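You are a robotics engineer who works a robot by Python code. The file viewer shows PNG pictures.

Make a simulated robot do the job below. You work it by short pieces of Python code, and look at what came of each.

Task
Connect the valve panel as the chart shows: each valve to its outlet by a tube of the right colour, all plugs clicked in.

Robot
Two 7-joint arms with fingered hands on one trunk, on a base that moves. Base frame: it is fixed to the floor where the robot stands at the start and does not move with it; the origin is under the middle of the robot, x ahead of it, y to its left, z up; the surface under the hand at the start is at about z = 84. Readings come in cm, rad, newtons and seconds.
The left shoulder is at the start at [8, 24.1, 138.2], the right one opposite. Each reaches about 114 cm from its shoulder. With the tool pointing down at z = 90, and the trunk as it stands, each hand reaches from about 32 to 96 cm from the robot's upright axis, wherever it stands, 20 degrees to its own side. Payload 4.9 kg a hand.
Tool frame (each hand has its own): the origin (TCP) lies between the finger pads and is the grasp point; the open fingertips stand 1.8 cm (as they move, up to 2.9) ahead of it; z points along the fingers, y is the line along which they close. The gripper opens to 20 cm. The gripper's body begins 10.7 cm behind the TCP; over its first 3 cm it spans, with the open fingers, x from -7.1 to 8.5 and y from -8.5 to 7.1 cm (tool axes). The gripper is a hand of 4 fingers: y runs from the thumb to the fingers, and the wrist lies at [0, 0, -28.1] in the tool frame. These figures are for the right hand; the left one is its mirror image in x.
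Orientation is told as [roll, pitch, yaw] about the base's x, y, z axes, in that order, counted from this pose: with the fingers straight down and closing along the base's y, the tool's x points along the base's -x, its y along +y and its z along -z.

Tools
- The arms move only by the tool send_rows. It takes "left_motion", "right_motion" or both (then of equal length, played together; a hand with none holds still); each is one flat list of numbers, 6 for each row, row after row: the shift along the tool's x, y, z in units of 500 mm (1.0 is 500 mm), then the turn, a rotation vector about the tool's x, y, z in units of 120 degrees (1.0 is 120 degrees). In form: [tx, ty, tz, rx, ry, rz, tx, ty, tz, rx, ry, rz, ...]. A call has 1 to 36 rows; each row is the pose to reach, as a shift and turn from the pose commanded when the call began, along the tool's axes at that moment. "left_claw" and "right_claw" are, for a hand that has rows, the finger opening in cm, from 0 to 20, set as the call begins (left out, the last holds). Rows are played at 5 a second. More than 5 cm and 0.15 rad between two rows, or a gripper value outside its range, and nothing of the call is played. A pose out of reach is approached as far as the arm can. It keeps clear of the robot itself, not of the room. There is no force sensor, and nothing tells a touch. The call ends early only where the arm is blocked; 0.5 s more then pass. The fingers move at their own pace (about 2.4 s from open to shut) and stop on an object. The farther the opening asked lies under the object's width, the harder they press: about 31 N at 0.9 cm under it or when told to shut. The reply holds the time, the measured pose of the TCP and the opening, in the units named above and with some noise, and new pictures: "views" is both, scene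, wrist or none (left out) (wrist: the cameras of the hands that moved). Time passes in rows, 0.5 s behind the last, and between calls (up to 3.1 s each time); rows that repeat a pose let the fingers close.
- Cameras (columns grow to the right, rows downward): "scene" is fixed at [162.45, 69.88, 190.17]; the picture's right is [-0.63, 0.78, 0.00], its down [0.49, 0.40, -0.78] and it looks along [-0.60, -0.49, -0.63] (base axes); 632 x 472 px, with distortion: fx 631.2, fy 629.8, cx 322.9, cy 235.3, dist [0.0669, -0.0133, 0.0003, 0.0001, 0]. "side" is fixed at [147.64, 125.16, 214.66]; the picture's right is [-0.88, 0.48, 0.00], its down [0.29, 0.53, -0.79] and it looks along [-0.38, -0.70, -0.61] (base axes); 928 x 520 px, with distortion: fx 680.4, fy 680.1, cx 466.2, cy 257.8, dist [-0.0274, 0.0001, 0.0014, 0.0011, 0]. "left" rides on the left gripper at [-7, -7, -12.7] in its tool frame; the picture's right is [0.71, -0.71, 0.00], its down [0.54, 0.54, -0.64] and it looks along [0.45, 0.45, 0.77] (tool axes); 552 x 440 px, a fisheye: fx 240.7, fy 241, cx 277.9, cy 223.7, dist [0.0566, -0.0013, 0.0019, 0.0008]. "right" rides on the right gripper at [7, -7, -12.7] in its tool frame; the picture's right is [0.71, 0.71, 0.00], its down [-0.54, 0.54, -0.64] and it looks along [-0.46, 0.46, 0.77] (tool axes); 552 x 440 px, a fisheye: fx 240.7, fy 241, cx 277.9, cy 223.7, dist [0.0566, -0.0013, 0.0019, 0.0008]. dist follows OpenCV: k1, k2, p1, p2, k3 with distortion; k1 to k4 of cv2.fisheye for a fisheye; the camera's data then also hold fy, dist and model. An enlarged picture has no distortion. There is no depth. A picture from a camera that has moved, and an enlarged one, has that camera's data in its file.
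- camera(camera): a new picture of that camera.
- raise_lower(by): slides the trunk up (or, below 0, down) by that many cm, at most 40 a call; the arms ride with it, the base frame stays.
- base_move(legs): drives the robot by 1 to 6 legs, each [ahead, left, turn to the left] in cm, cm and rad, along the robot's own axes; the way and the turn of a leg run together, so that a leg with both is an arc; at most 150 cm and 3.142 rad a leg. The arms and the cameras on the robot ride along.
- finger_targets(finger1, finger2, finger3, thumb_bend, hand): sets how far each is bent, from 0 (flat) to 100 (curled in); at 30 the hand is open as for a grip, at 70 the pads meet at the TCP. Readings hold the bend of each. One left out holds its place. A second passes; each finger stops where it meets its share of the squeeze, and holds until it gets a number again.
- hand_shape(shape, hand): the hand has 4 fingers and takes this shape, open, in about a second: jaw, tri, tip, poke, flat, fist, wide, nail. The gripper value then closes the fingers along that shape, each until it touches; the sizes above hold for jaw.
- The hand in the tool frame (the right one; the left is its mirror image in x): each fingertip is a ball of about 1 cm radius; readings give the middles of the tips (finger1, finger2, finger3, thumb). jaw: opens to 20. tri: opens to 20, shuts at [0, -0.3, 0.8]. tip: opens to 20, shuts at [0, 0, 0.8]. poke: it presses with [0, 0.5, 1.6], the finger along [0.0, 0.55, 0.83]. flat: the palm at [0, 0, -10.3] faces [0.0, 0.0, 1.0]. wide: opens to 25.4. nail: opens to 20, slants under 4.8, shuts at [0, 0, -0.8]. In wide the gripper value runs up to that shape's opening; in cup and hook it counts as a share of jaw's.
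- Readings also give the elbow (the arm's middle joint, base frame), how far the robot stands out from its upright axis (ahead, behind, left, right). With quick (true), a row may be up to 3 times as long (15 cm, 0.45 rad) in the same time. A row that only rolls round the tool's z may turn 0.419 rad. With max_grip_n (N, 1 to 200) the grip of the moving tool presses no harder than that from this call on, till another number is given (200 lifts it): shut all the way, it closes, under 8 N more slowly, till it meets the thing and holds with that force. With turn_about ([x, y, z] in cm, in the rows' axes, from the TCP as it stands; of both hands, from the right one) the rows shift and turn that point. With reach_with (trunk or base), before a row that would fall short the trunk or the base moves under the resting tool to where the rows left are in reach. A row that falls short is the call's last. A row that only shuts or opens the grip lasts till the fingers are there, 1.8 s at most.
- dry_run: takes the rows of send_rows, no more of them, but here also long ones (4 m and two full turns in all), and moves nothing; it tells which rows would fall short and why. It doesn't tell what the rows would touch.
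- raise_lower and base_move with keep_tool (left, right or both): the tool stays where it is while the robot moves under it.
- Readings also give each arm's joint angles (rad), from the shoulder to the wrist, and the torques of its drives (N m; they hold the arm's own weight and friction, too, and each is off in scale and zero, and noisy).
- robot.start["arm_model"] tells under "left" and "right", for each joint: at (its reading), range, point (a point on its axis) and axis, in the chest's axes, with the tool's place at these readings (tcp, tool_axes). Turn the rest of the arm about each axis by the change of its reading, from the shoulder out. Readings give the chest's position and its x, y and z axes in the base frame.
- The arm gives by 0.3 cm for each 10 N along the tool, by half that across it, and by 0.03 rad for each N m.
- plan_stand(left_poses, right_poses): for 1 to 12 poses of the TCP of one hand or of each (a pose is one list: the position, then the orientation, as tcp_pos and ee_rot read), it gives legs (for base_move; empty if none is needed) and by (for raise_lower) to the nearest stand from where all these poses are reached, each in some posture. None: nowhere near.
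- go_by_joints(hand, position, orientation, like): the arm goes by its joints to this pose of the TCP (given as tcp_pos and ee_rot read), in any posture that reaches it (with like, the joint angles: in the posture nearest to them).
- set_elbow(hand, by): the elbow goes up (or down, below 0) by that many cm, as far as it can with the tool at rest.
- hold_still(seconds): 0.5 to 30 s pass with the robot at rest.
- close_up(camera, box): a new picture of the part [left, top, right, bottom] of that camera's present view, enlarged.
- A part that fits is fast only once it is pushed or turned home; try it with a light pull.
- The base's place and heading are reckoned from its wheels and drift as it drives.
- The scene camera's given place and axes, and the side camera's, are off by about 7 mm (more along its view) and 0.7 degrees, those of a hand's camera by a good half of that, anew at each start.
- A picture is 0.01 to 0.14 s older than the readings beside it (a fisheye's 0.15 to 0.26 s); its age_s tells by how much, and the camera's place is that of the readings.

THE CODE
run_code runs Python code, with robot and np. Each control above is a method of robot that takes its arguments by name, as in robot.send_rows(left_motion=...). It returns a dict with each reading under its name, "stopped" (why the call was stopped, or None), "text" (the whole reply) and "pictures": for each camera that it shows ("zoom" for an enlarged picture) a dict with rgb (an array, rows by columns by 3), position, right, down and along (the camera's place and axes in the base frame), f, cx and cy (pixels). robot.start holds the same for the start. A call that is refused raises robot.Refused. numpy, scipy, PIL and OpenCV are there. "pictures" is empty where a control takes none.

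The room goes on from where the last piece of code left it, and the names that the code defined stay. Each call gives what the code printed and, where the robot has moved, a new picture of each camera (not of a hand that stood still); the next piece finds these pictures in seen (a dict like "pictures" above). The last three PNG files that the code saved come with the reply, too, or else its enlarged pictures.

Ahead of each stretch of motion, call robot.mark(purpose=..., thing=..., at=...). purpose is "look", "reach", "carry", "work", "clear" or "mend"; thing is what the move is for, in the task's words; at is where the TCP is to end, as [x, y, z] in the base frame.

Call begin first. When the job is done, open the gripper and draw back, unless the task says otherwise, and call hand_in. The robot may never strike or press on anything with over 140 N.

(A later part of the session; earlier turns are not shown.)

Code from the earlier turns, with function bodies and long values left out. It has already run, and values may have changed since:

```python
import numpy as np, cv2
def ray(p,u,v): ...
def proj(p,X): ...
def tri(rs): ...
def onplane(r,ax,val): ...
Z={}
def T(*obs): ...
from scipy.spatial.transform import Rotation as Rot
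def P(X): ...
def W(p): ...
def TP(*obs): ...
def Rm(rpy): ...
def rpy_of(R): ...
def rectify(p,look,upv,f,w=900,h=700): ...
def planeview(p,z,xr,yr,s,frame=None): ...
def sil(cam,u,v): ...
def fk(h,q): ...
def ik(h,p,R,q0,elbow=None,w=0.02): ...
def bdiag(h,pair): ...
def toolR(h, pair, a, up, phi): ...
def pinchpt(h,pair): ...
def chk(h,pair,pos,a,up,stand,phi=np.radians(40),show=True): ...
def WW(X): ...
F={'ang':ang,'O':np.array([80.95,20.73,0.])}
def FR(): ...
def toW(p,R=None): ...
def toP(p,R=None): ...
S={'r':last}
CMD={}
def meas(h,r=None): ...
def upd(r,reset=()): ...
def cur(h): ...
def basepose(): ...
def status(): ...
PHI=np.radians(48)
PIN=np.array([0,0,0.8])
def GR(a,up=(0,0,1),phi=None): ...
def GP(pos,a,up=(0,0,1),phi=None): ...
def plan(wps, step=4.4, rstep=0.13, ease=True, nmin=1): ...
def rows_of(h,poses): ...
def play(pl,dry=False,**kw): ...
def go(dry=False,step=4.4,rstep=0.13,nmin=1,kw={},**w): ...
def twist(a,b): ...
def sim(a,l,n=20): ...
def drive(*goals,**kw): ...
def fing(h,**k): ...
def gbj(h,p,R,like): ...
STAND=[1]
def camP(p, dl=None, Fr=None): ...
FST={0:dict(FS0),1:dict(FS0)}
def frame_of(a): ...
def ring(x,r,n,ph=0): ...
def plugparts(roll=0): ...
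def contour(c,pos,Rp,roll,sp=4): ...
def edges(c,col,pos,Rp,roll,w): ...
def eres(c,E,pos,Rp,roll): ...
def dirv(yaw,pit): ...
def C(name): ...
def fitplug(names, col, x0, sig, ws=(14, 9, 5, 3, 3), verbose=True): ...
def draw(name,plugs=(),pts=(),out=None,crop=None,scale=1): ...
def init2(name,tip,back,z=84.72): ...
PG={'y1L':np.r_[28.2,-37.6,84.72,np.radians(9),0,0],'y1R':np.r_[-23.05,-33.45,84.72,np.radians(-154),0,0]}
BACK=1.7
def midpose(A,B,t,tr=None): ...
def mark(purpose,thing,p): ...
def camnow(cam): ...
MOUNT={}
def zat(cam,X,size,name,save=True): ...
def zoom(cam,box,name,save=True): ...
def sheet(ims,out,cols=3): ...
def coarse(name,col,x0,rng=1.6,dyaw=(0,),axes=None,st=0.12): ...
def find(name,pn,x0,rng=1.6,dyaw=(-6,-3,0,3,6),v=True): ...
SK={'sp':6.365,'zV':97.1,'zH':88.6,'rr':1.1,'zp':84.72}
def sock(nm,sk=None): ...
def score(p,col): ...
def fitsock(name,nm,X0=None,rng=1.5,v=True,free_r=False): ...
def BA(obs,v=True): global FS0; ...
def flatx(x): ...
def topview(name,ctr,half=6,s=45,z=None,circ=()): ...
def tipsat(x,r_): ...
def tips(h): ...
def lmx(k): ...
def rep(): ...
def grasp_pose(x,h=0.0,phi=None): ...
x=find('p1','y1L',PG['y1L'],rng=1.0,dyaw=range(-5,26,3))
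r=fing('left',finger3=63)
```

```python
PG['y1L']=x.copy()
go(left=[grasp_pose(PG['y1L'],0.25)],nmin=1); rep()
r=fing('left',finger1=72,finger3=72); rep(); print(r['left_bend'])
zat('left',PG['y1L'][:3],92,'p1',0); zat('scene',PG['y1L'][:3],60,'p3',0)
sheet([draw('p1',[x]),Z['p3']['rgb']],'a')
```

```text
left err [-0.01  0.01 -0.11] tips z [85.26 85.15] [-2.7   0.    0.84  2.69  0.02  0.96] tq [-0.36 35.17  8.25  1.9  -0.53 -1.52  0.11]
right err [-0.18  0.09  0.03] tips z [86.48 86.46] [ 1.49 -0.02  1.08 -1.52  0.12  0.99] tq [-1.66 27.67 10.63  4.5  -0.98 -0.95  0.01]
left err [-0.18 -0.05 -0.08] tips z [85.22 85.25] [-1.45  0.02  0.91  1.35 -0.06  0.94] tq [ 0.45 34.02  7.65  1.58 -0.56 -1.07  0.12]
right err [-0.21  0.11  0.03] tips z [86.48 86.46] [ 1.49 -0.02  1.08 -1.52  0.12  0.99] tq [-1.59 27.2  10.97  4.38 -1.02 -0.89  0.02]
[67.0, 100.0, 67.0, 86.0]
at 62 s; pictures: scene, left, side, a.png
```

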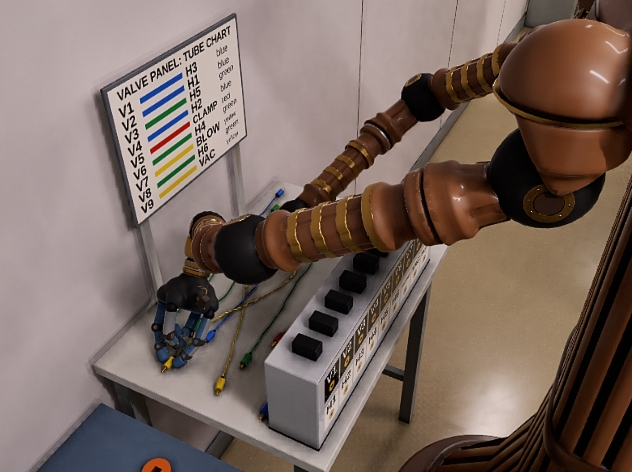

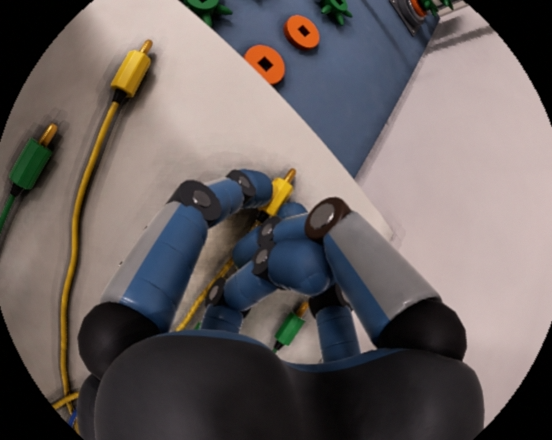

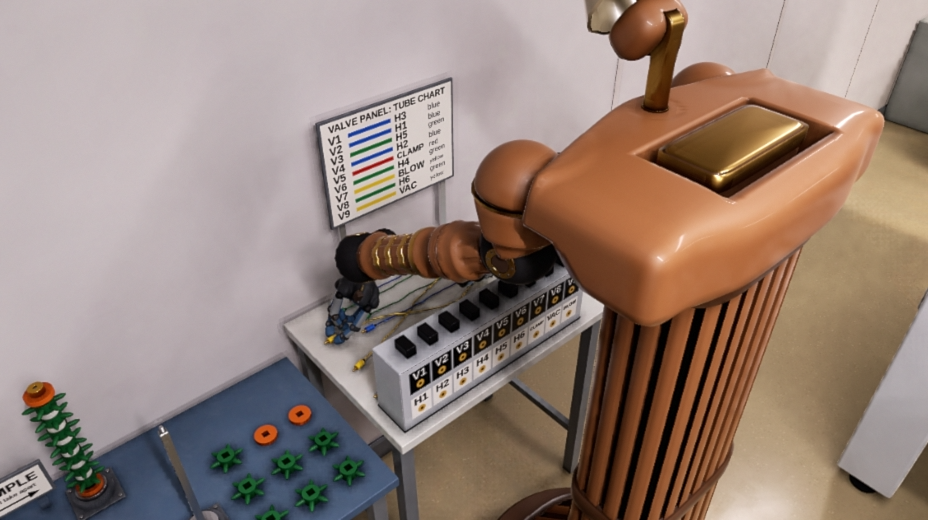

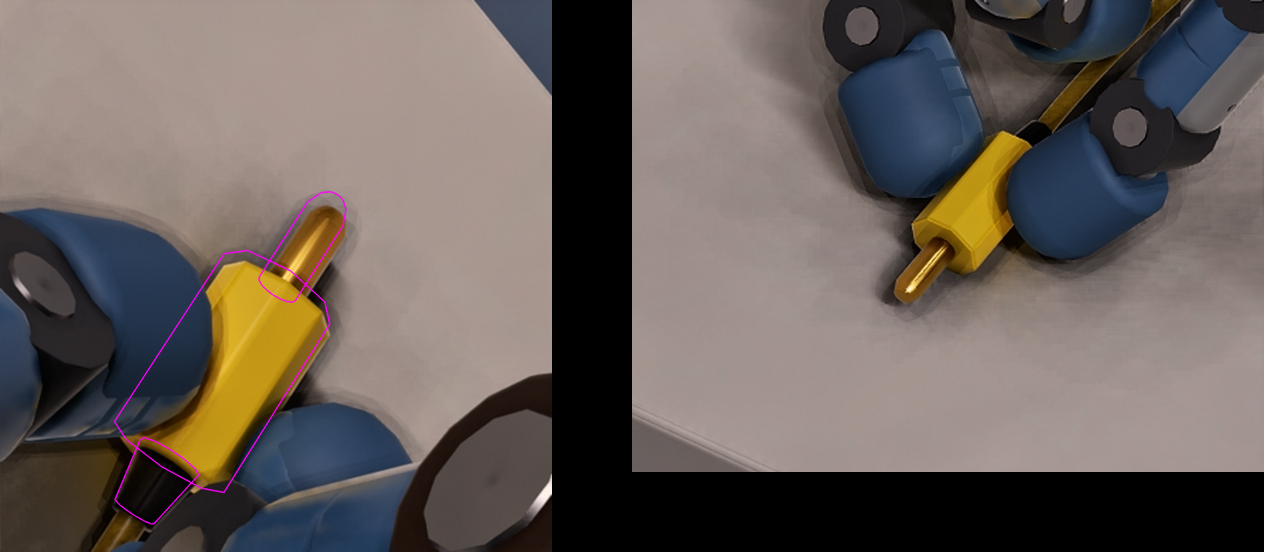

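```python
def shift(P_,d): return P_[0]+np.array(d,float),P_[1]
def carry_pose(h,uc=0,n=-29,z=125,half=17):
    s=1 if h=='left' else -1; return GP([uc+half*s,n,z],[0.15*s,-1,0])
mark('carry','yellow tube for V7 to BLOW',carry_pose('left')[0])
w={}
for h,s in [('left',1),('right',-1)]:
    A=cur(h); B=carry_pose(h); A1=shift(A,[-0.5*s,0.3,5]); w[h]=[A1,midpose(A1,B,0.45,0.62),B]
r=go(dry=True,**w)
if 'every row' in r['text']: go(**w); status()
```

```text
rows 15 every row is in reach
left fingertips at the last pose, as now bent (base frame): [[103.6, -4.8, 124.7], [101.1, -2.3, 131.7], [100.9, -5.9, 124.8], [100.8, -1.5, 126.0]]
right fingertips at the last pose, as now bent (base frame): [[67.5, -12.6, 124.8], [68.7, -9.3, 131.8], [70.4, -12.3, 124.8], [68.7, -8.3, 126.2]]
t 65.8 base [-0.77 35.47] -90.2 chest z 150.16
left tcp [ 16.79 -28.73 125.61] err [-0.13 -0.26  0.02] [ 0.14 -0.15  0.31] elbow [ 52.06  -5.11 162.46] q [ 0.82  1.86 -1.82  2.42  0.84 -1.38 -1.21] bend [67.0, 100.0, 68.0, 86.0]
right tcp [-17.1  -28.4  125.62] err [-0.18  0.07  0.03] [ 0.12  0.04 -0.1 ] elbow [-55.41  -5.4  152.11] q [ 0.84  1.63 -1.7   2.42  0.79 -1.58 -1.37] bend [67.0, 100.0, 67.0, 88.0]
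at 66 s; pictures: scene, right, left, side
```

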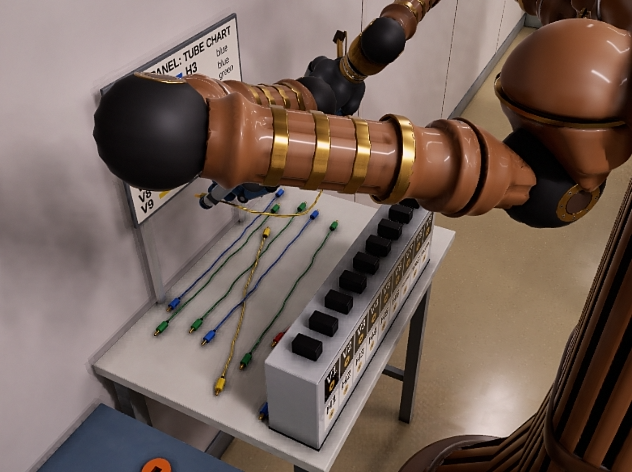

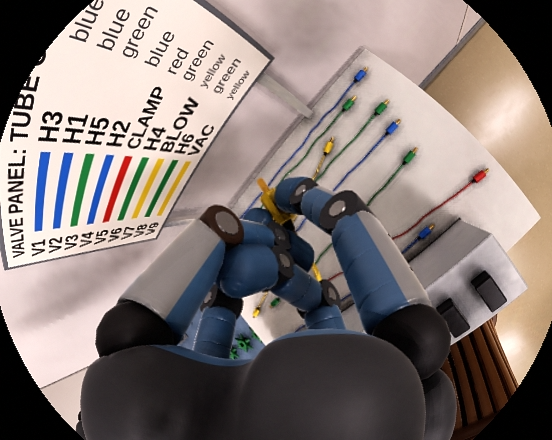

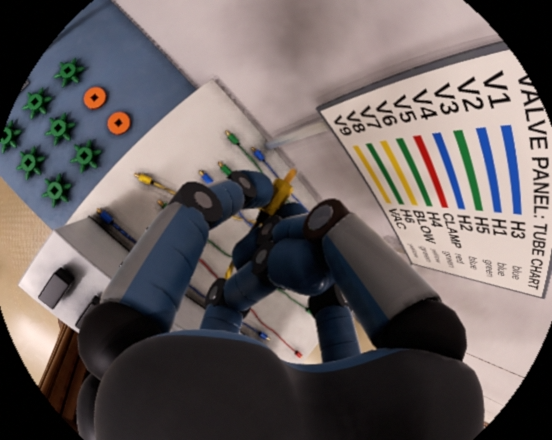

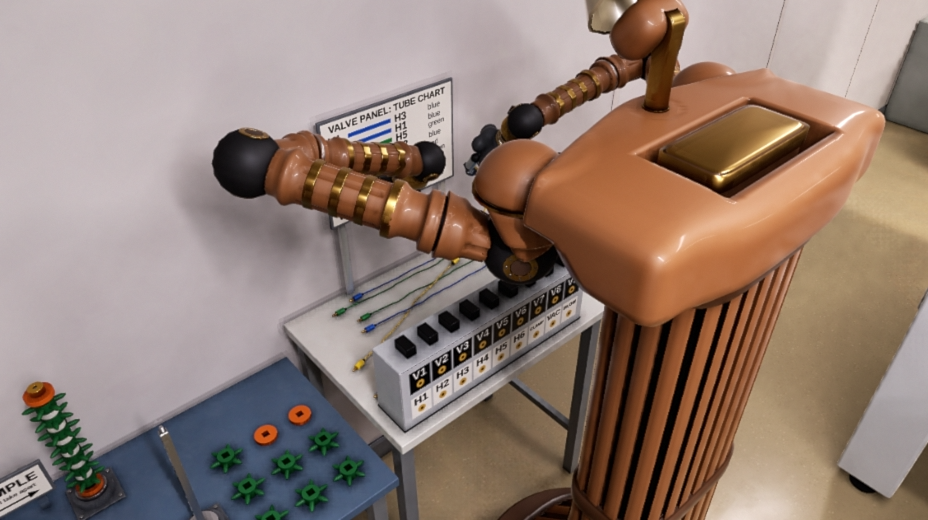

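```python
print(onplane(ray(camnow('scene'),285,214),0,0))
def tcp_of(name):
    p=Z[name]; h=p['cam']; Rw=np.stack([p['right'],p['down'],p['along']],1); u_,_,vt=np.linalg.svd(Rw@MOUNT[h][1].T); Rt=u_@vt
    pw=np.array(p['position'])-Rt@MOUNT[h][0]; Fr=FST.get(p['stand'],F); Rf=Rot.from_euler('z',Fr['ang']).as_matrix()
    return Rf.T@(pw-Fr['O']),Rf.T@Rt
print(MOUNT)
for h,s in [('left',-1),('right',1)]:
    al=np.array([-s*1,1,0])/np.sqrt(2); 
A0=np.array([0,-np.sin(PHI),np.cos(PHI)]); UP0=np.array([0,-np.cos(PHI),-np.sin(PHI)])   # plug axis and 'up' in the tool frame
IH={}
def ih_nom(): return dict(p=PIN+np.array([0,0,0.12])+A0*BACK-UP0*0.55,R=np.stack([A0,np.cross(UP0,A0),UP0],1))
def x_of(pos,Rp):
    a=Rp[:,0]; f=frame_of(a); return np.r_[pos,np.arctan2(a[1],a[0]),np.arcsin(a[2]),np.arctan2(Rp[:,1]@f[:,2],Rp[:,1]@f[:,1])]
def pose_of(x): return x[:3],frame_of(dirv(x[3],x[4]))@Rot.from_euler('x',x[5]).as_matrix()
def ih_x(h,T_,ih=None):
    ih=ih or IH[h]; return x_of(T_[0]+T_[1]@ih['p'],T_[1]@ih['R'])
def ih_set(h,T_,x):
    pos,Rp=pose_of(x); IH[h]=dict(p=T_[1].T@(pos-T_[0]),R=T_[1].T@Rp)
def ih_show(h):
    n0=ih_nom(); d=n0['R'].T@(IH[h]['p']-PIN); e=Rot.from_matrix(n0['R'].T@IH[h]['R']).as_euler('xyz',degrees=True)
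    print(h,'front face from pinch (ax,left,up)',d,'roll,pitchdown,yaw',e)
ims=[]
for h in ['left','right']:
    IH[h]=ih_nom(); x=ih_x(h,toP(*meas(h))); zat(h,x[:3],92,'q'+h,0); T_=tcp_of('q'+h); x=ih_x(h,T_)
    x=fitplug(['q'+h],'y',x,[.15,.15,.12,.08,.08,.1],ws=(25,14,8,4,3)); ih_set(h,T_,x); ih_show(h); ims.append(draw('q'+h,[x]))
sheet(ims,'a')
```

```text
[  0.   -24.   111.22]
{'left': (array([ -6.86,  -7.04, -12.77]), array([[ 0.71,  0.54,  0.45],
       [-0.71,  0.54,  0.45],
       [-0.  , -0.64,  0.77]])), 'right': (array([  7.01,  -7.07, -12.62]), array([[ 0.71, -0.54, -0.46],
       [ 0.71,  0.54,  0.46],
       [ 0.  , -0.64,  0.76]]))}
['qleft'] y [ 17.12 -31.16 124.17] yaw -78.7 pitch 10.2 roll -0 ['118/205']
left front face from pinch (ax,left,up) [ 1.88 -0.15 -0.71] roll,pitchdown,yaw [ -0.36 -10.33   2.38]
['qright'] y [-17.45 -30.6  124.23] yaw -100.6 pitch 6.5 roll -1 ['93/199']
right front face from pinch (ax,left,up) [ 1.74 -0.01 -0.68] roll,pitchdown,yaw [-0.71 -6.45 -1.86]
at 67 s; pictures: a.png
```

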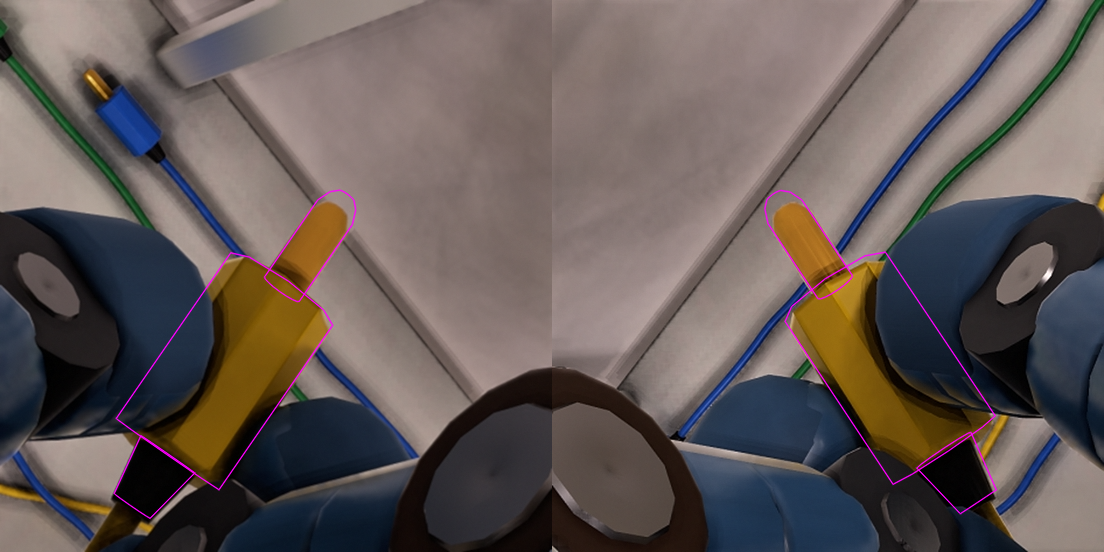

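```python
c40,s40=np.cos(np.radians(40)),np.sin(np.radians(40)); q2=np.sqrt(.5)
MOUNT={'left':(np.array([-7,-7,-12.7]),np.array([[q2,-q2,0],[q2*c40,q2*c40,-s40],[q2*s40,q2*s40,c40]]).T),
       'right':(np.array([7,-7,-12.7]),np.array([[q2,q2,0],[-q2*c40,q2*c40,-s40],[-q2*s40,q2*s40,c40]]).T)}
for h in MOUNT: print(tcp_of('q'+h)[0],toP(*meas(h))[0])
def newstand():
    global F
    FST[STAND[0]]=dict(ang=F['ang'],O=F['O'].copy()); STAND[0]+=1; FST[STAND[0]]=F
def drive(*goals,**kw):
    a=basepose(); legs=[]
    for g in goals: legs.append(twist(a,g)); a=np.array(g,float)
    r=robot.base_move(legs=legs,**kw); upd(r,('left','right')); newstand(); return r
CAPS=[]
for ch,r_ in [([(5.5,0,-10.7),(6.0,0,-4.7),(3.0,0,-1.0),(1.45,0,.95)],1.25),([(-5.5,0,-10.7),(-6.0,0,-4.7),(-3.0,0,-1.0),(-1.45,0,.95)],1.25),([(0,-5.5,-10.7),(0,-4.3,-4.8),(0,-.3,-2.6),(0,2.1,-2.7)],1.3),([(0,5.5,-10.7),(0,3.4,-5.1),(0,-.8,-4.3),(0,-2.3,-6.2)],1.25),([(3.3,3.3,-12.6),(3.3,-3.3,-12.6),(-3.3,-3.3,-12.6),(-3.3,3.3,-12.6),(3.3,3.3,-12.6)],2.7),([(0,0,-15),(0,0,-28)],4.0)]:
    for a,b in zip(ch[:-1],ch[1:]):
        for t in np.linspace(0,1,7): CAPS.append(np.r_[np.array(a)*(1-t)+np.array(b)*t,r_])
CAPS=np.array(CAPS)
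def handpts(T_): return CAPS[:,:3]@T_[1].T+T_[0]
def los(A,B,T_):
    X=handpts(T_); d=B-A; t=np.clip((X-A)@d/(d@d),0,1); return (np.linalg.norm(X-A-t[:,None]*d,axis=1)-CAPS[:,3]).min()
def campos(h,T_): return T_[0]+T_[1]@MOUNT[h][0]
def plug_pose(h,pos,a=(0,-1,0),roll=0,ih=None):
    # TCP pose that puts the plug's front-face centre at pos, axis a; roll>0: hand leans to +u
    ih=ih or IH[h]; a=np.array(a,float);a/=np.linalg.norm(a); f=frame_of(a); up=np.cos(np.radians(roll))*f[:,2]+np.sin(np.radians(roll))*f[:,1]
    at=ih['R'][:,0]; ut=UP0-at*(UP0@at); ut/=np.linalg.norm(ut)
    R=np.stack([a,np.cross(up,a),up],1)@np.stack([at,np.cross(ut,at),ut],0); return np.array(pos,float)-R@ih['p'],R
for h in IH: IH[h]=ih_nom()
Tr=plug_pose('right',sock('H9')+[0,1.9,0])
for du in (20,25):
  for n in (10,16,22):
    for z in (88,94,100):
        Tl=plug_pose('left',sock('H9')*[1,0,0]+[du,n,z]); cp=campos('left',Tl); tg=sock('H9')+[0,.3,0]; d=tg-cp
        print(du,n,z,'own %.1f other %.1f'%(los(cp,tg,Tl),los(cp,tg,Tr)),'off-axis %.0f'%np.degrees(np.arccos((Tl[1]@MOUNT['left'][1][:,2])@d/np.linalg.norm(d))),d/np.linalg.norm(d),'%.0f'%np.linalg.norm(d))
mark('carry','yellow tube for V7 to BLOW',Tr[0])
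drive([-14,67,-np.pi/2]); status()
```

```text
[ 16.75 -28.75 125.56] [ 16.79 -28.73 125.61]
[-17.09 -28.44 125.49] [-17.1  -28.4  125.62]
20 10 88 own 1.2 other 1.0 off-axis 36 [-0.79 -0.45 -0.43] 34
20 10 94 own 0.5 other 1.2 off-axis 28 [-0.72 -0.41 -0.55] 37
20 10 100 own -0.3 other 1.3 off-axis 21 [-0.66 -0.37 -0.65] 41
20 16 88 own 2.1 other 0.5 off-axis 40 [-0.72 -0.57 -0.39] 37
20 16 94 own 1.7 other 0.7 off-axis 32 [-0.67 -0.53 -0.51] 40
20 16 100 own 1.0 other 1.0 off-axis 26 [-0.62 -0.49 -0.61] 43
20 22 88 own 2.3 other -0.2 off-axis 43 [-0.66 -0.66 -0.36] 41
20 22 94 own 2.2 other -0.5 off-axis 36 [-0.62 -0.63 -0.47] 44
20 22 100 own 2.1 other 0.3 off-axis 30 [-0.58 -0.58 -0.57] 47
25 10 88 own 1.0 other 1.1 off-axis 39 [-0.83 -0.4  -0.38] 38
25 10 94 own 0.4 other 1.3 off-axis 31 [-0.78 -0.37 -0.5 ] 41
25 10 100 own -0.2 other 1.4 off-axis 24 [-0.72 -0.35 -0.6 ] 44
25 16 88 own 2.0 other 0.8 off-axis 41 [-0.78 -0.52 -0.36] 41
25 16 94 own 1.4 other 0.9 off-axis 34 [-0.73 -0.49 -0.47] 44
25 16 100 own 0.8 other 1.1 off-axis 27 [-0.68 -0.46 -0.57] 47
25 22 88 own 2.2 other 0.3 off-axis 44 [-0.72 -0.61 -0.33] 45
25 22 94 own 2.1 other 0.2 off-axis 37 [-0.68 -0.58 -0.44] 47
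25 22 100 own 1.8 other 0.5 off-axis 31 [-0.64 -0.55 -0.53] 50
t 69.5 base [-13.7   67.63] -89.9 chest z 150.17
left tcp [  4.1    3.87 125.63] err [0. 0. 0.] [0. 0. 0.] elbow [ 39.38  27.33 162.35] q [ 0.82  1.86 -1.82  2.42  0.84 -1.38 -1.21] bend [71.0, 100.0, 71.0, 88.0]
right tcp [-29.9    4.02 125.55] err [0. 0. 0.] [0. 0. 0.] elbow [-67.98  26.44 152.08] q [ 0.84  1.63 -1.7   2.42  0.79 -1.58 -1.36] bend [67.0, 100.0, 67.0, 87.0]
at 70 s; pictures: scene, right, left, side
```

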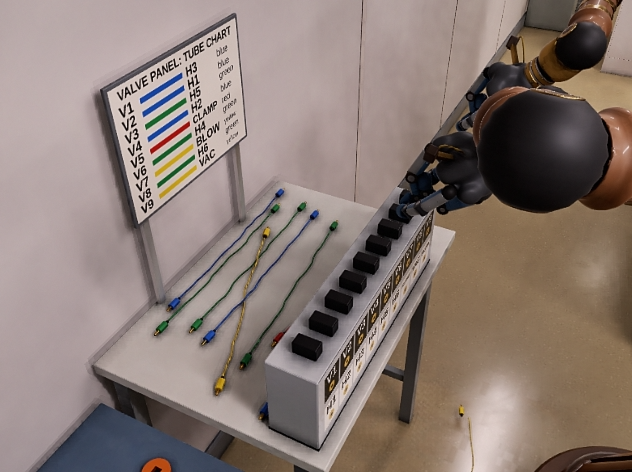

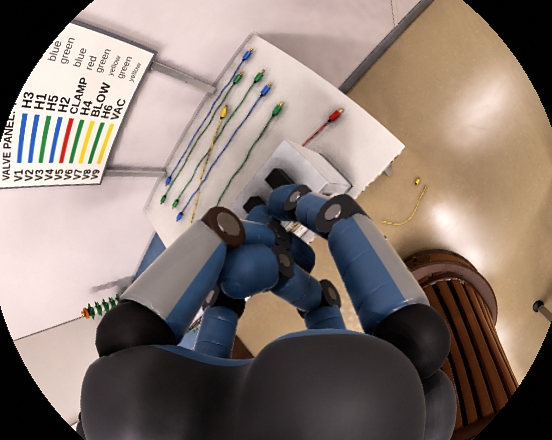

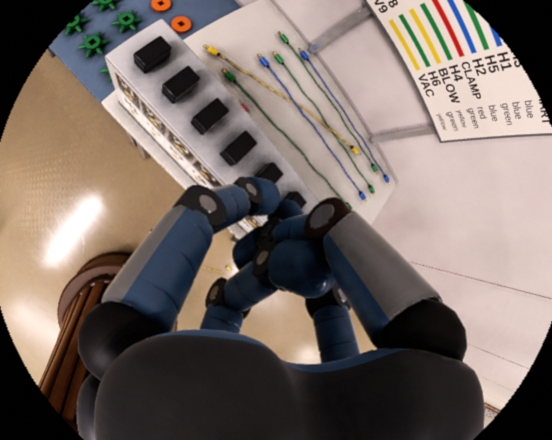

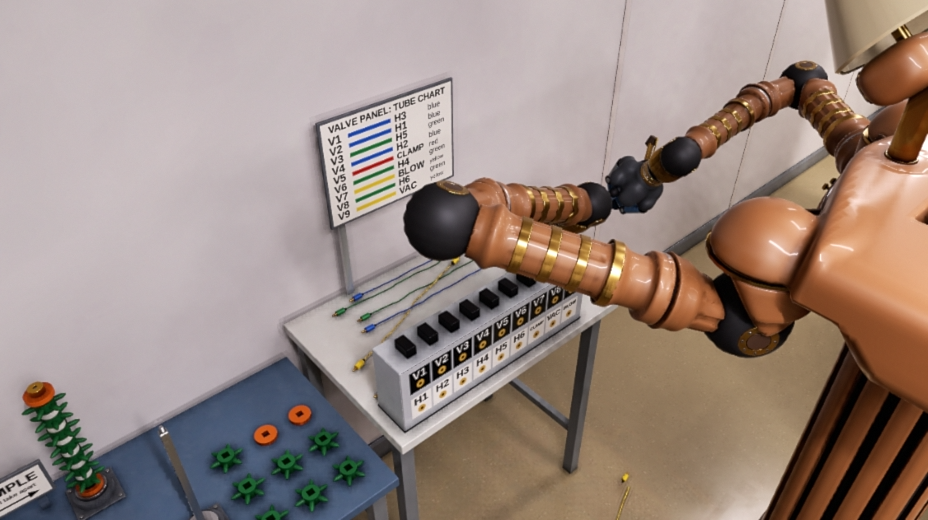

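```python
zoom('scene',[420,390,520,472],'a'); zoom('side',[580,455,700,520],'b'); zoom('right',[350,150,450,250],'c')
print(tri([ray(camnow('scene'),461,411),ray(camnow('side'),625,478)]))
print(onplane(ray(camnow('right'),417,181),2,0.7),onplane(ray(camnow('right'),385,222),2,0.2),onplane(ray(camnow('left'),228,268),2,0.7))
```

```text
(array([-53.68,  12.83,   0.01]), [0.1323301661122025, 0.13233016611221773])
[-49.81   9.95   0.7 ] [-21.37  14.21   0.2 ] [-50.23  11.62   0.7 ]
at 71 s; pictures: a.png, b.png, c.png
```

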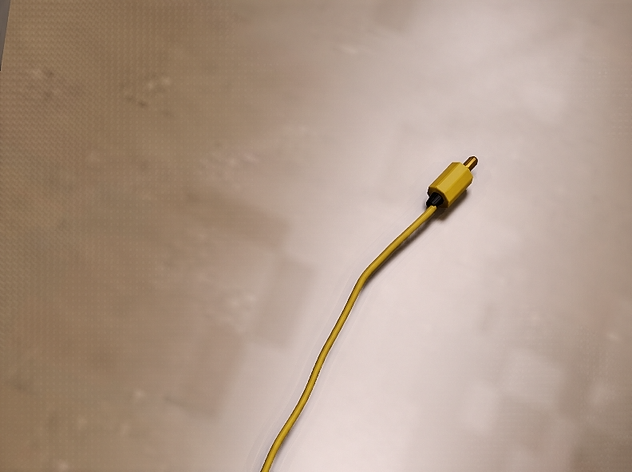

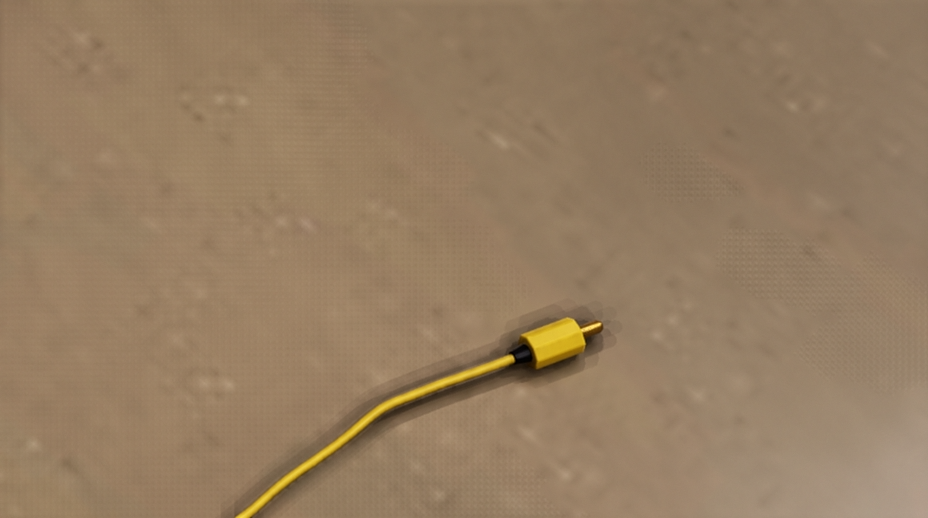

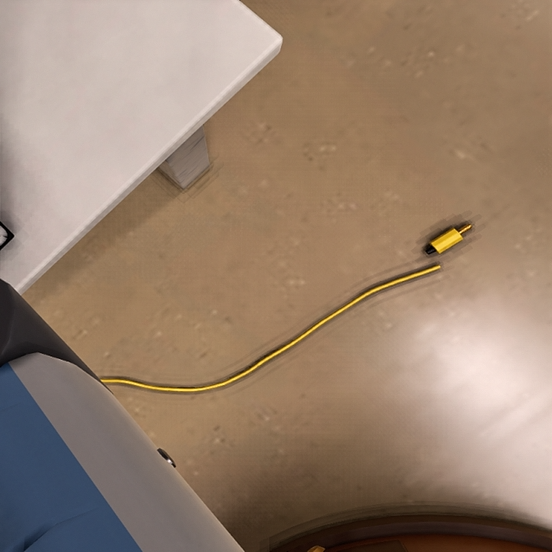

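```python
upd(robot.hold_still(seconds=1.0),('left','right')); status(); rep()
zoom('scene',[400,380,530,472],'a'); zoom('right',[320,130,470,280],'c'); zoom('left',[150,210,290,350],'b')
```

```text
t 71.5 base [-13.7   67.61] -89.9 chest z 150.21
left tcp [  4.05   3.67 125.6 ] err [0. 0. 0.] [0. 0. 0.] elbow [ 39.38  27.33 162.35] q [ 0.82  1.86 -1.82  2.42  0.84 -1.38 -1.21] bend [71.0, 100.0, 71.0, 88.0]
right tcp [-29.86   3.86 125.55] err [0. 0. 0.] [0. 0. 0.] elbow [-67.98  26.44 152.08] q [ 0.84  1.63 -1.7   2.42  0.79 -1.58 -1.36] bend [71.0, 100.0, 70.0, 87.0]
left err [0. 0. 0.] tips z [125.08 125.1 ] [-0.82  0.02  0.69  0.69 -0.05  0.72] tq [ 0.49 25.36 11.51  0.18 -1.12 -0.68  0.2 ]
right err [0. 0. 0.] tips z [125.01 124.96] [ 0.83  0.02  0.71 -0.93  0.08  0.72] tq [-1.31 25.02 12.63 -0.01 -1.46 -0.17 -0.01]
at 72 s; pictures: scene, side, a.png, c.png, b.png
```

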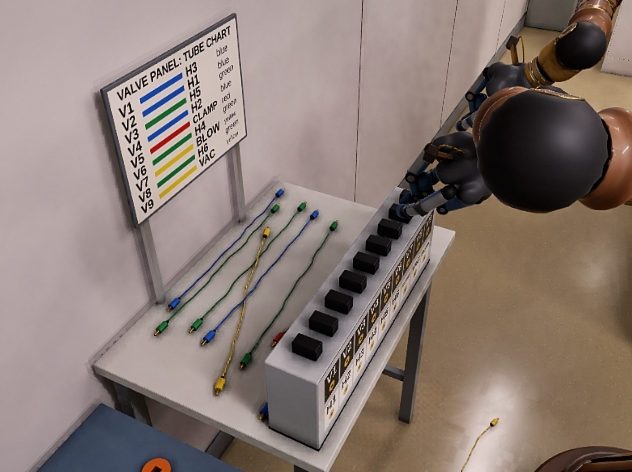

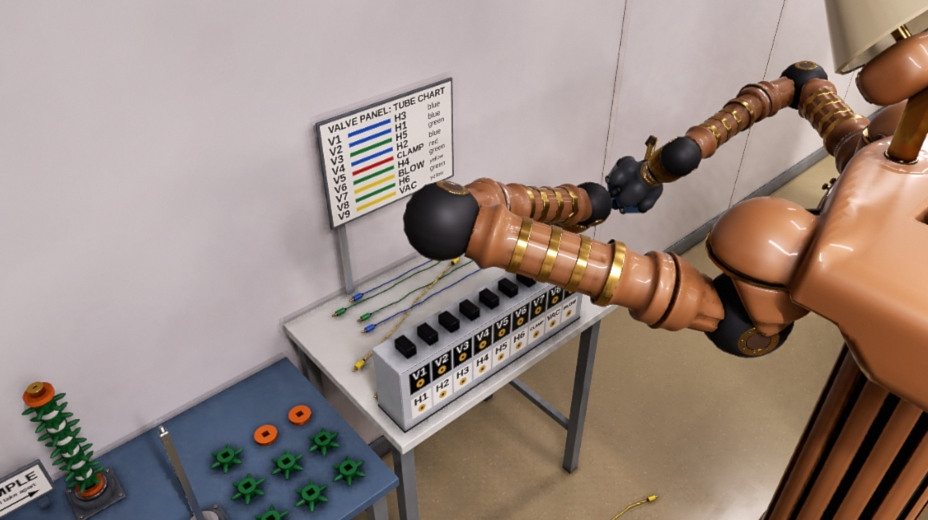

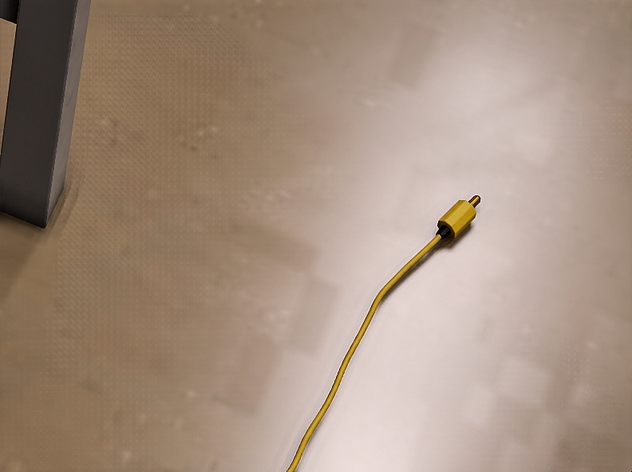

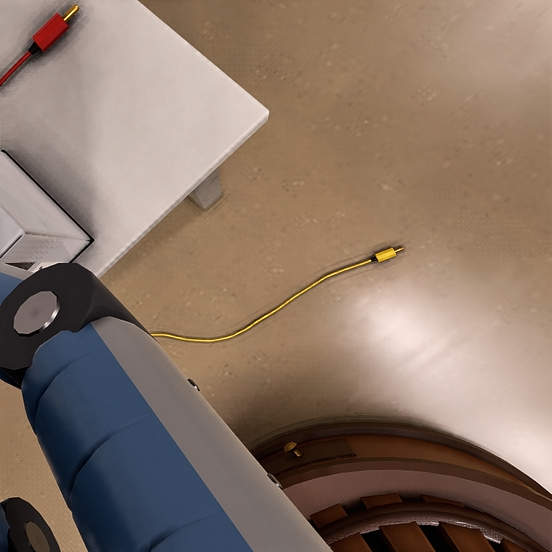

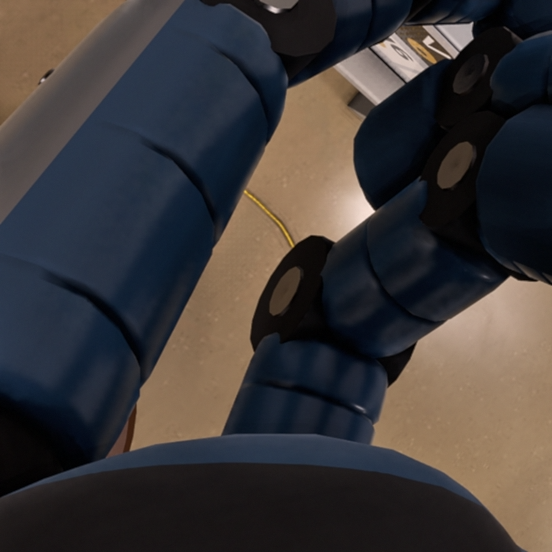

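```python
zat('scene',[-53.7,12.8,0.7],60,'g1',0); zat('side',[-53.7,12.8,0.7],80,'g2',0); zat('right',[-53.7,12.8,0.7],92,'g3',0)
X,e=tri([ray(camnow('scene'),495,423),ray(camnow('side'),651,499)]); print(X,e)
x0=np.r_[X[0]-1,X[1],0.74,np.radians(180),0,0]
fl={}
for n in ['g1','g2','g3']: fl[n]=find(n,'yF',x0,rng=3.0,dyaw=range(-30,31,10))
def gridview(name,z,ur,nr,s):
    c=C(name); us=np.arange(ur[1],ur[0],-1/s); ns=np.arange(nr[0],nr[1],1/s); uu,nn=np.meshgrid(us,ns)
    q=proj(c,np.stack([uu.ravel(),nn.ravel(),np.full(uu.size,z)],1)).astype(np.float32)
    im=cv2.remap(c['rgb'],q[:,0].reshape(uu.shape),q[:,1].reshape(uu.shape),cv2.INTER_CUBIC)
    for u in range(int(np.ceil(ur[0]/10))*10,int(ur[1])+1,10): cv2.line(im,(int((ur[1]-u)*s),0),(int((ur[1]-u)*s),im.shape[0]),(255,255,255),1); cv2.putText(im,str(u),(int((ur[1]-u)*s)+2,12),0,.4,(0,255,255))
    for n in range(int(np.ceil(nr[0]/10))*10,int(nr[1])+1,10): cv2.line(im,(0,int((n-nr[0])*s)),(im.shape[1],int((n-nr[0])*s)),(255,255,255),1); cv2.putText(im,str(n),(2,int((n-nr[0])*s)-2),0,.4,(0,255,255))
    return im
def snap(cam,name):
    p=dict(robot.camera(camera=cam)['pictures'][cam]); p.update(cam=cam,stand=STAND[0],name=name); Z[name]=p; return p
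snap('left','g4'); snap('right','g5'); snap('scene','g6')
sheet([gridview(n,0.2,(-70,30),(-10,50),6) for n in ['g4','g5','g6']]+[draw(n,[fl[n]],crop=(fl[n][:3],150)) for n in fl],'a')
def chest():
    b=basepose(); return np.array([b[0],b[1],S['r']['chest position'][2]]),Rot.from_euler('z',b[2]).as_matrix()
def ikP(h,T_,q0,stand=None,elbow=None,show=True):
    if stand is None: c,Rb=chest()
    else: c=np.array([stand[0],stand[1],stand[3]]); Rb=Rot.from_euler('z',np.radians(stand[2])).as_matrix()
    s=1 if h=='left' else -1
    q,e,pts=ik(h,Rb.T@(T_[0]-c),Rb.T@T_[1],np.array(q0,float),elbow=np.array([20,s*55,-22.]) if elbow is None else np.array(elbow,float),w=0.01)
    if show: print(h,T_[0],'err %.2f'%e,q,'elbow',Rb@pts[3]+c,'wrist',Rb@pts[5]+c)
    return q,e
def nailR(yaw,flip=False):
    a=dirv(yaw,0); x=a if flip else -a; z=np.array([0,0,-1.]); return np.stack([x,np.cross(z,x),z],1)
for flip in (False,True):
    for q7 in (-2,0,2):
        ikP('right',(np.array([-53,12.8,2.]),nailR(np.pi,flip)),[0.3,0.8,-1.5,1,0,-0.8,q7],stand=[-28,62,-90,100])
    ikP('right',(np.array([-35,-40,86.]),nailR(np.pi,flip)),[0.5,1.2,-1.6,1.3,0.8,-1.5,0],stand=[-62,30,-30,135])
```

```text
[-52.73  24.93   1.93] [0.049715157873816404, 0.04971515787378822]
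yF ['g1'] y [-52.07  23.29   0.74] yaw 158.3 pitch -0.0 roll 0 ['21/73']
yF ['g2'] y [-54.93  25.     0.74] yaw 159.9 pitch -0.0 roll 0 ['49/79']
yF ['g3'] y [-54.67  24.25   0.74] yaw 160.2 pitch -0.0 roll 0 ['34/34']
right [-53.   12.8   2. ] err 0.01 [ 0.73  0.67 -2.17  0.87 -2.2   0.69 -2.4 ] elbow [-67.04  33.03  63.47] wrist [-53.01  12.8   30.07]
right [-53.   12.8   2. ] err 0.01 [ 0.73  0.67 -2.17  0.87  0.94 -0.69  0.74] elbow [-67.03  33.03  63.47] wrist [-53.    12.79  30.07]
right [-53.   12.8   2. ] err 0.01 [ 0.73  0.67 -2.17  0.87  0.94 -0.69  0.74] elbow [-67.03  33.03  63.47] wrist [-53.    12.79  30.07]
right [-35. -40.  86.] err 0.00 [ 1.36  0.97 -1.55  1.81  0.99 -1.73  1.44] elbow [-75.34 -31.27 109.91] wrist [-35.   -40.01 114.07]
right [-53.   12.8   2. ] err 0.01 [ 0.73  0.67 -2.17  0.87  0.94 -0.69 -2.4 ] elbow [-67.03  33.04  63.47] wrist [-53.    12.8   30.07]
right [-53.   12.8   2. ] err 0.01 [ 0.73  0.67 -2.17  0.87  0.94 -0.69 -2.4 ] elbow [-67.03  33.04  63.47] wrist [-53.    12.8   30.07]
right [-53.   12.8   2. ] err 0.01 [-0.62  0.16  0.85  0.87 -0.15 -0.98  3.  ] elbow [-49.13  44.69  56.33] wrist [-53.01  12.8   30.07]
right [-35. -40.  86.] err 0.00 [ 1.36  0.97 -1.55  1.81  0.99 -1.73 -1.7 ] elbow [-75.34 -31.28 109.91] wrist [-34.99 -40.   114.07]
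at 72 s; pictures: a.png
```

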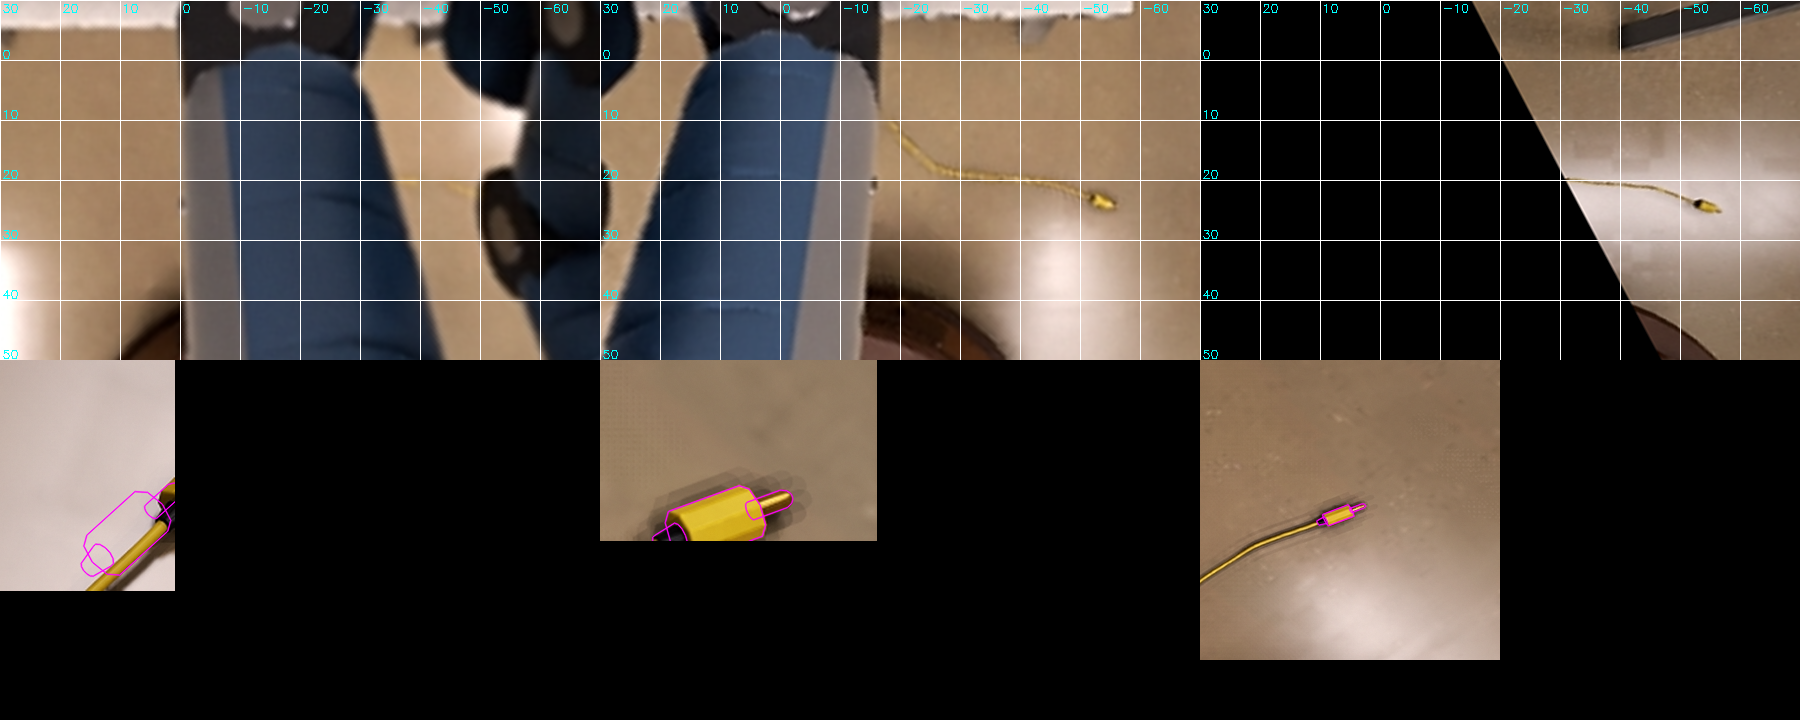

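```python
PHI=np.radians(51); A0=np.array([0,-np.sin(PHI),np.cos(PHI)]); UP0=np.array([0,-np.cos(PHI),-np.sin(PHI)])
DOWN=np.array([0,0,-1.])
yF=np.r_[-54.8,24.6,0.74,np.radians(160),0,0]
def nail_pose(x,z,back=1.3,flip=False):
    p=x[:3]-dirv(x[3],0)*back; return np.array([p[0],p[1],z]),nailR(x[3],flip)
mark('mend','yellow tube on the floor',nail_pose(yF,1.2)[0])
Lr=GP([2,24,96],DOWN,[0.8,0.6,0]); Rr=nail_pose(yF,72)
ikP('left',Lr,[0.8,1.2,-1.8,2.2,0.5,-1,0.5]); ikP('right',Rr,[0.8,1.2,-1.8,1.6,0.8,-1,0.5])
A=cur('left'); B=cur('right')
w=dict(left=[shift(midpose(A,Lr,0.4),[0,6,4]),Lr],right=[shift(midpose(B,Rr,0.4),[0,6,4]),Rr])
r=go(dry=True,**w)
if 'every row' in r['text']:
    upd(robot.hand_shape(shape='nail',hand='right'))
    go(kw=dict(right_claw=2.8),**w); status(); print(S['r']['right_fingertips'],S['r']['right_opening'])
```

```text
left [ 2.5  24.37 96.5 ] err 0.00 [ 1.45  1.31 -2.55  2.27 -0.07 -0.31  0.87] elbow [ 51.91  53.   135.58] wrist [ 19.94  37.47 114.17]
right [-53.58  24.16  72.  ] err 0.00 [ 1.31  1.1  -2.41  1.68  0.86 -0.92  1.18] elbow [-74.5   47.55 127.2 ] wrist [-53.58  24.14 100.07]
rows 24 left hand would fall short: row 7, 8, 9, 10, 11, 12, 13, 14, 15, 16 (row 7: joint 4 at its end (1 is at the shoulder); short by 1.0 cm and 0.052 rad; another posture of the arm reaches the last pose; with reach_with the robot looks for a place from which the rows are in reach)
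right hand would fall short: row 5, 6, 7, 8, 15, 16, 17, 18, 19, 20, 21, 22, 23, 24 (row 5: joint 4 at its end (1 is at the shoulder); short by 1.8 cm and 0.087 rad; another posture of the arm reaches the last pose; with reach_with the robot looks for a place from which the rows are in reach)
left fingertips at the last
at 72 s; pictures: scene, side
```

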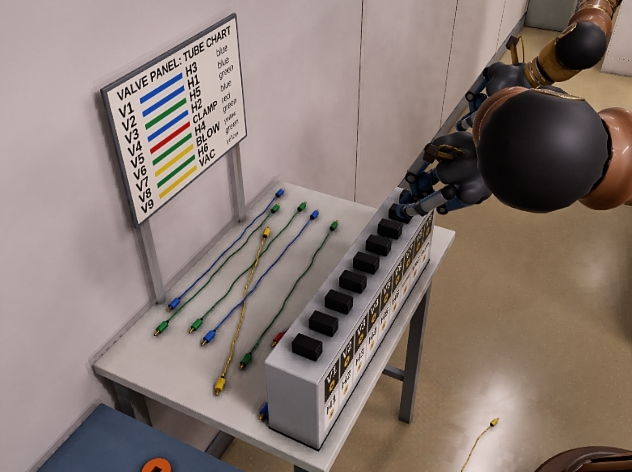

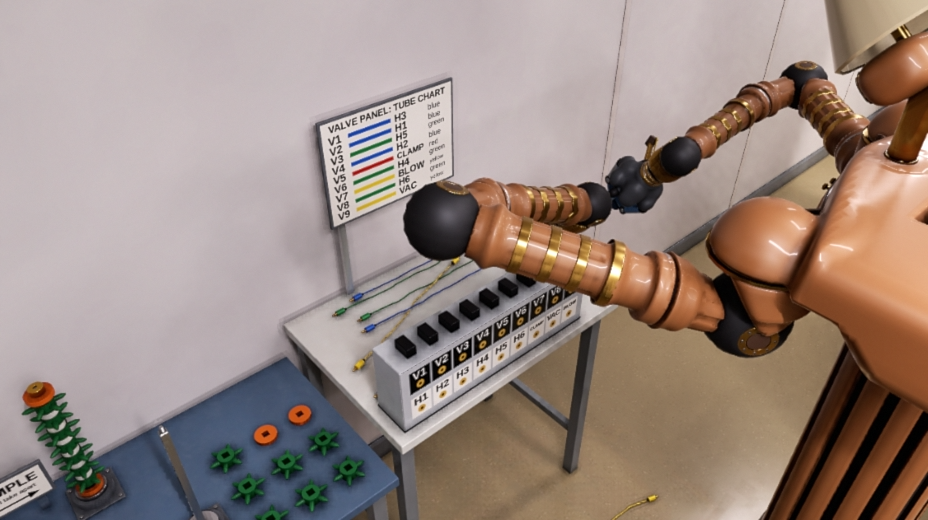

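```python
def play(pl,dry=False,**kw):
    n=len(next(iter(pl.values())))
    if dry:
        idx=list(range(n)) if n<=36 else list(np.linspace(0,n-1,36).astype(int))
        r=robot.dry_run(**{h+'_motion':rows_of(h,[pl[h][i] for i in idx]) for h in pl}); print('rows',n,' | '.join(l[:260] for l in r['text'].split('\n') if 'fingertips at' not in l)); return r
    for i in range(0,n,36):
        r=robot.send_rows(**{h+'_motion':rows_of(h,pl[h][i:i+36]) for h in pl},**kw)
        upd(r)
        for h in pl: CMD[h]=toW(*pl[h][i:i+36][-1])
        bad=[h for h in pl if np.linalg.norm(meas(h)[0]-CMD[h][0])>1.5]
        if r.get('stopped') or bad:
            print('!!',bad,[l for l in r['text'].split('\n') if not l.startswith(('left_','right_','chest','stands','robot x','trunk','time_s'))])
            for h in pl: CMD[h]=meas(h)
            break
    return r
Lr=GP([4,20,90],DOWN,[0.8,0.6,0]); Rr=nail_pose(yF,72)
Lm=(np.array([4,12,108.]),midpose(A,Lr,0.3)[1]); Rm_=(np.array([-42,14,106.]),midpose(B,Rr,0.3)[1])
w=dict(left=[Lm,Lr],right=[Rm_,Rr])
r=go(dry=True,**w)
```

```text
rows 24 right hand would fall short: row 13, 14, 15, 16, 17, 18, 19, 20, 21, 22, 23, 24 (row 13: joint 3, 7 at its end (1 is at the shoulder); short by 0.6 cm and 0.035 rad; another posture of the arm reaches the last pose; with reach_with the robot looks for a place
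at 72 s; pictures: scene, side
```

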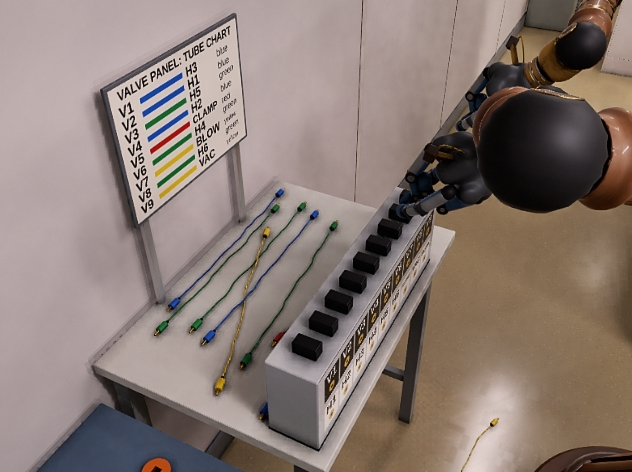

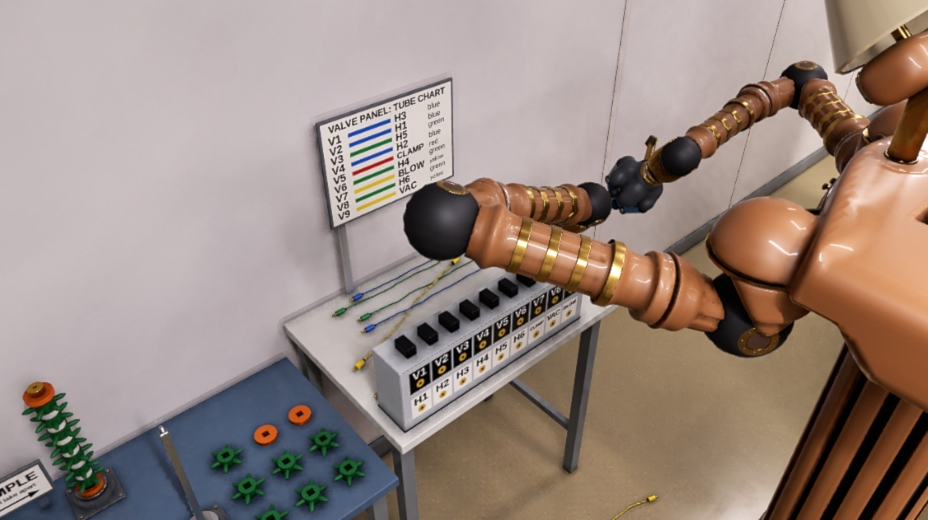

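```python
Rm_=(np.array([-44,14,104.]),GR([-1,-0.25,0],phi=np.radians(72)))
w=dict(left=[Lm,Lr],right=[Rm_,Rr])
r=go(dry=True,**w)
if 'every row' in r['text']:
    upd(robot.hand_shape(shape='nail',hand='right'))
    go(kw=dict(right_claw=2.8),**w); status(); print(S['r']['right_fingertips'],S['r']['right_opening'])
```

```text
rows 28 right hand would fall short: row 26, 27, 28 (row 26: joint 3 at its end (1 is at the shoulder); short by 1.0 cm and 4.102 rad; another posture of the arm reaches the last pose; with reach_with the robot looks for a place from which the rows are in reach)
at 72 s; pictures: scene, side
```

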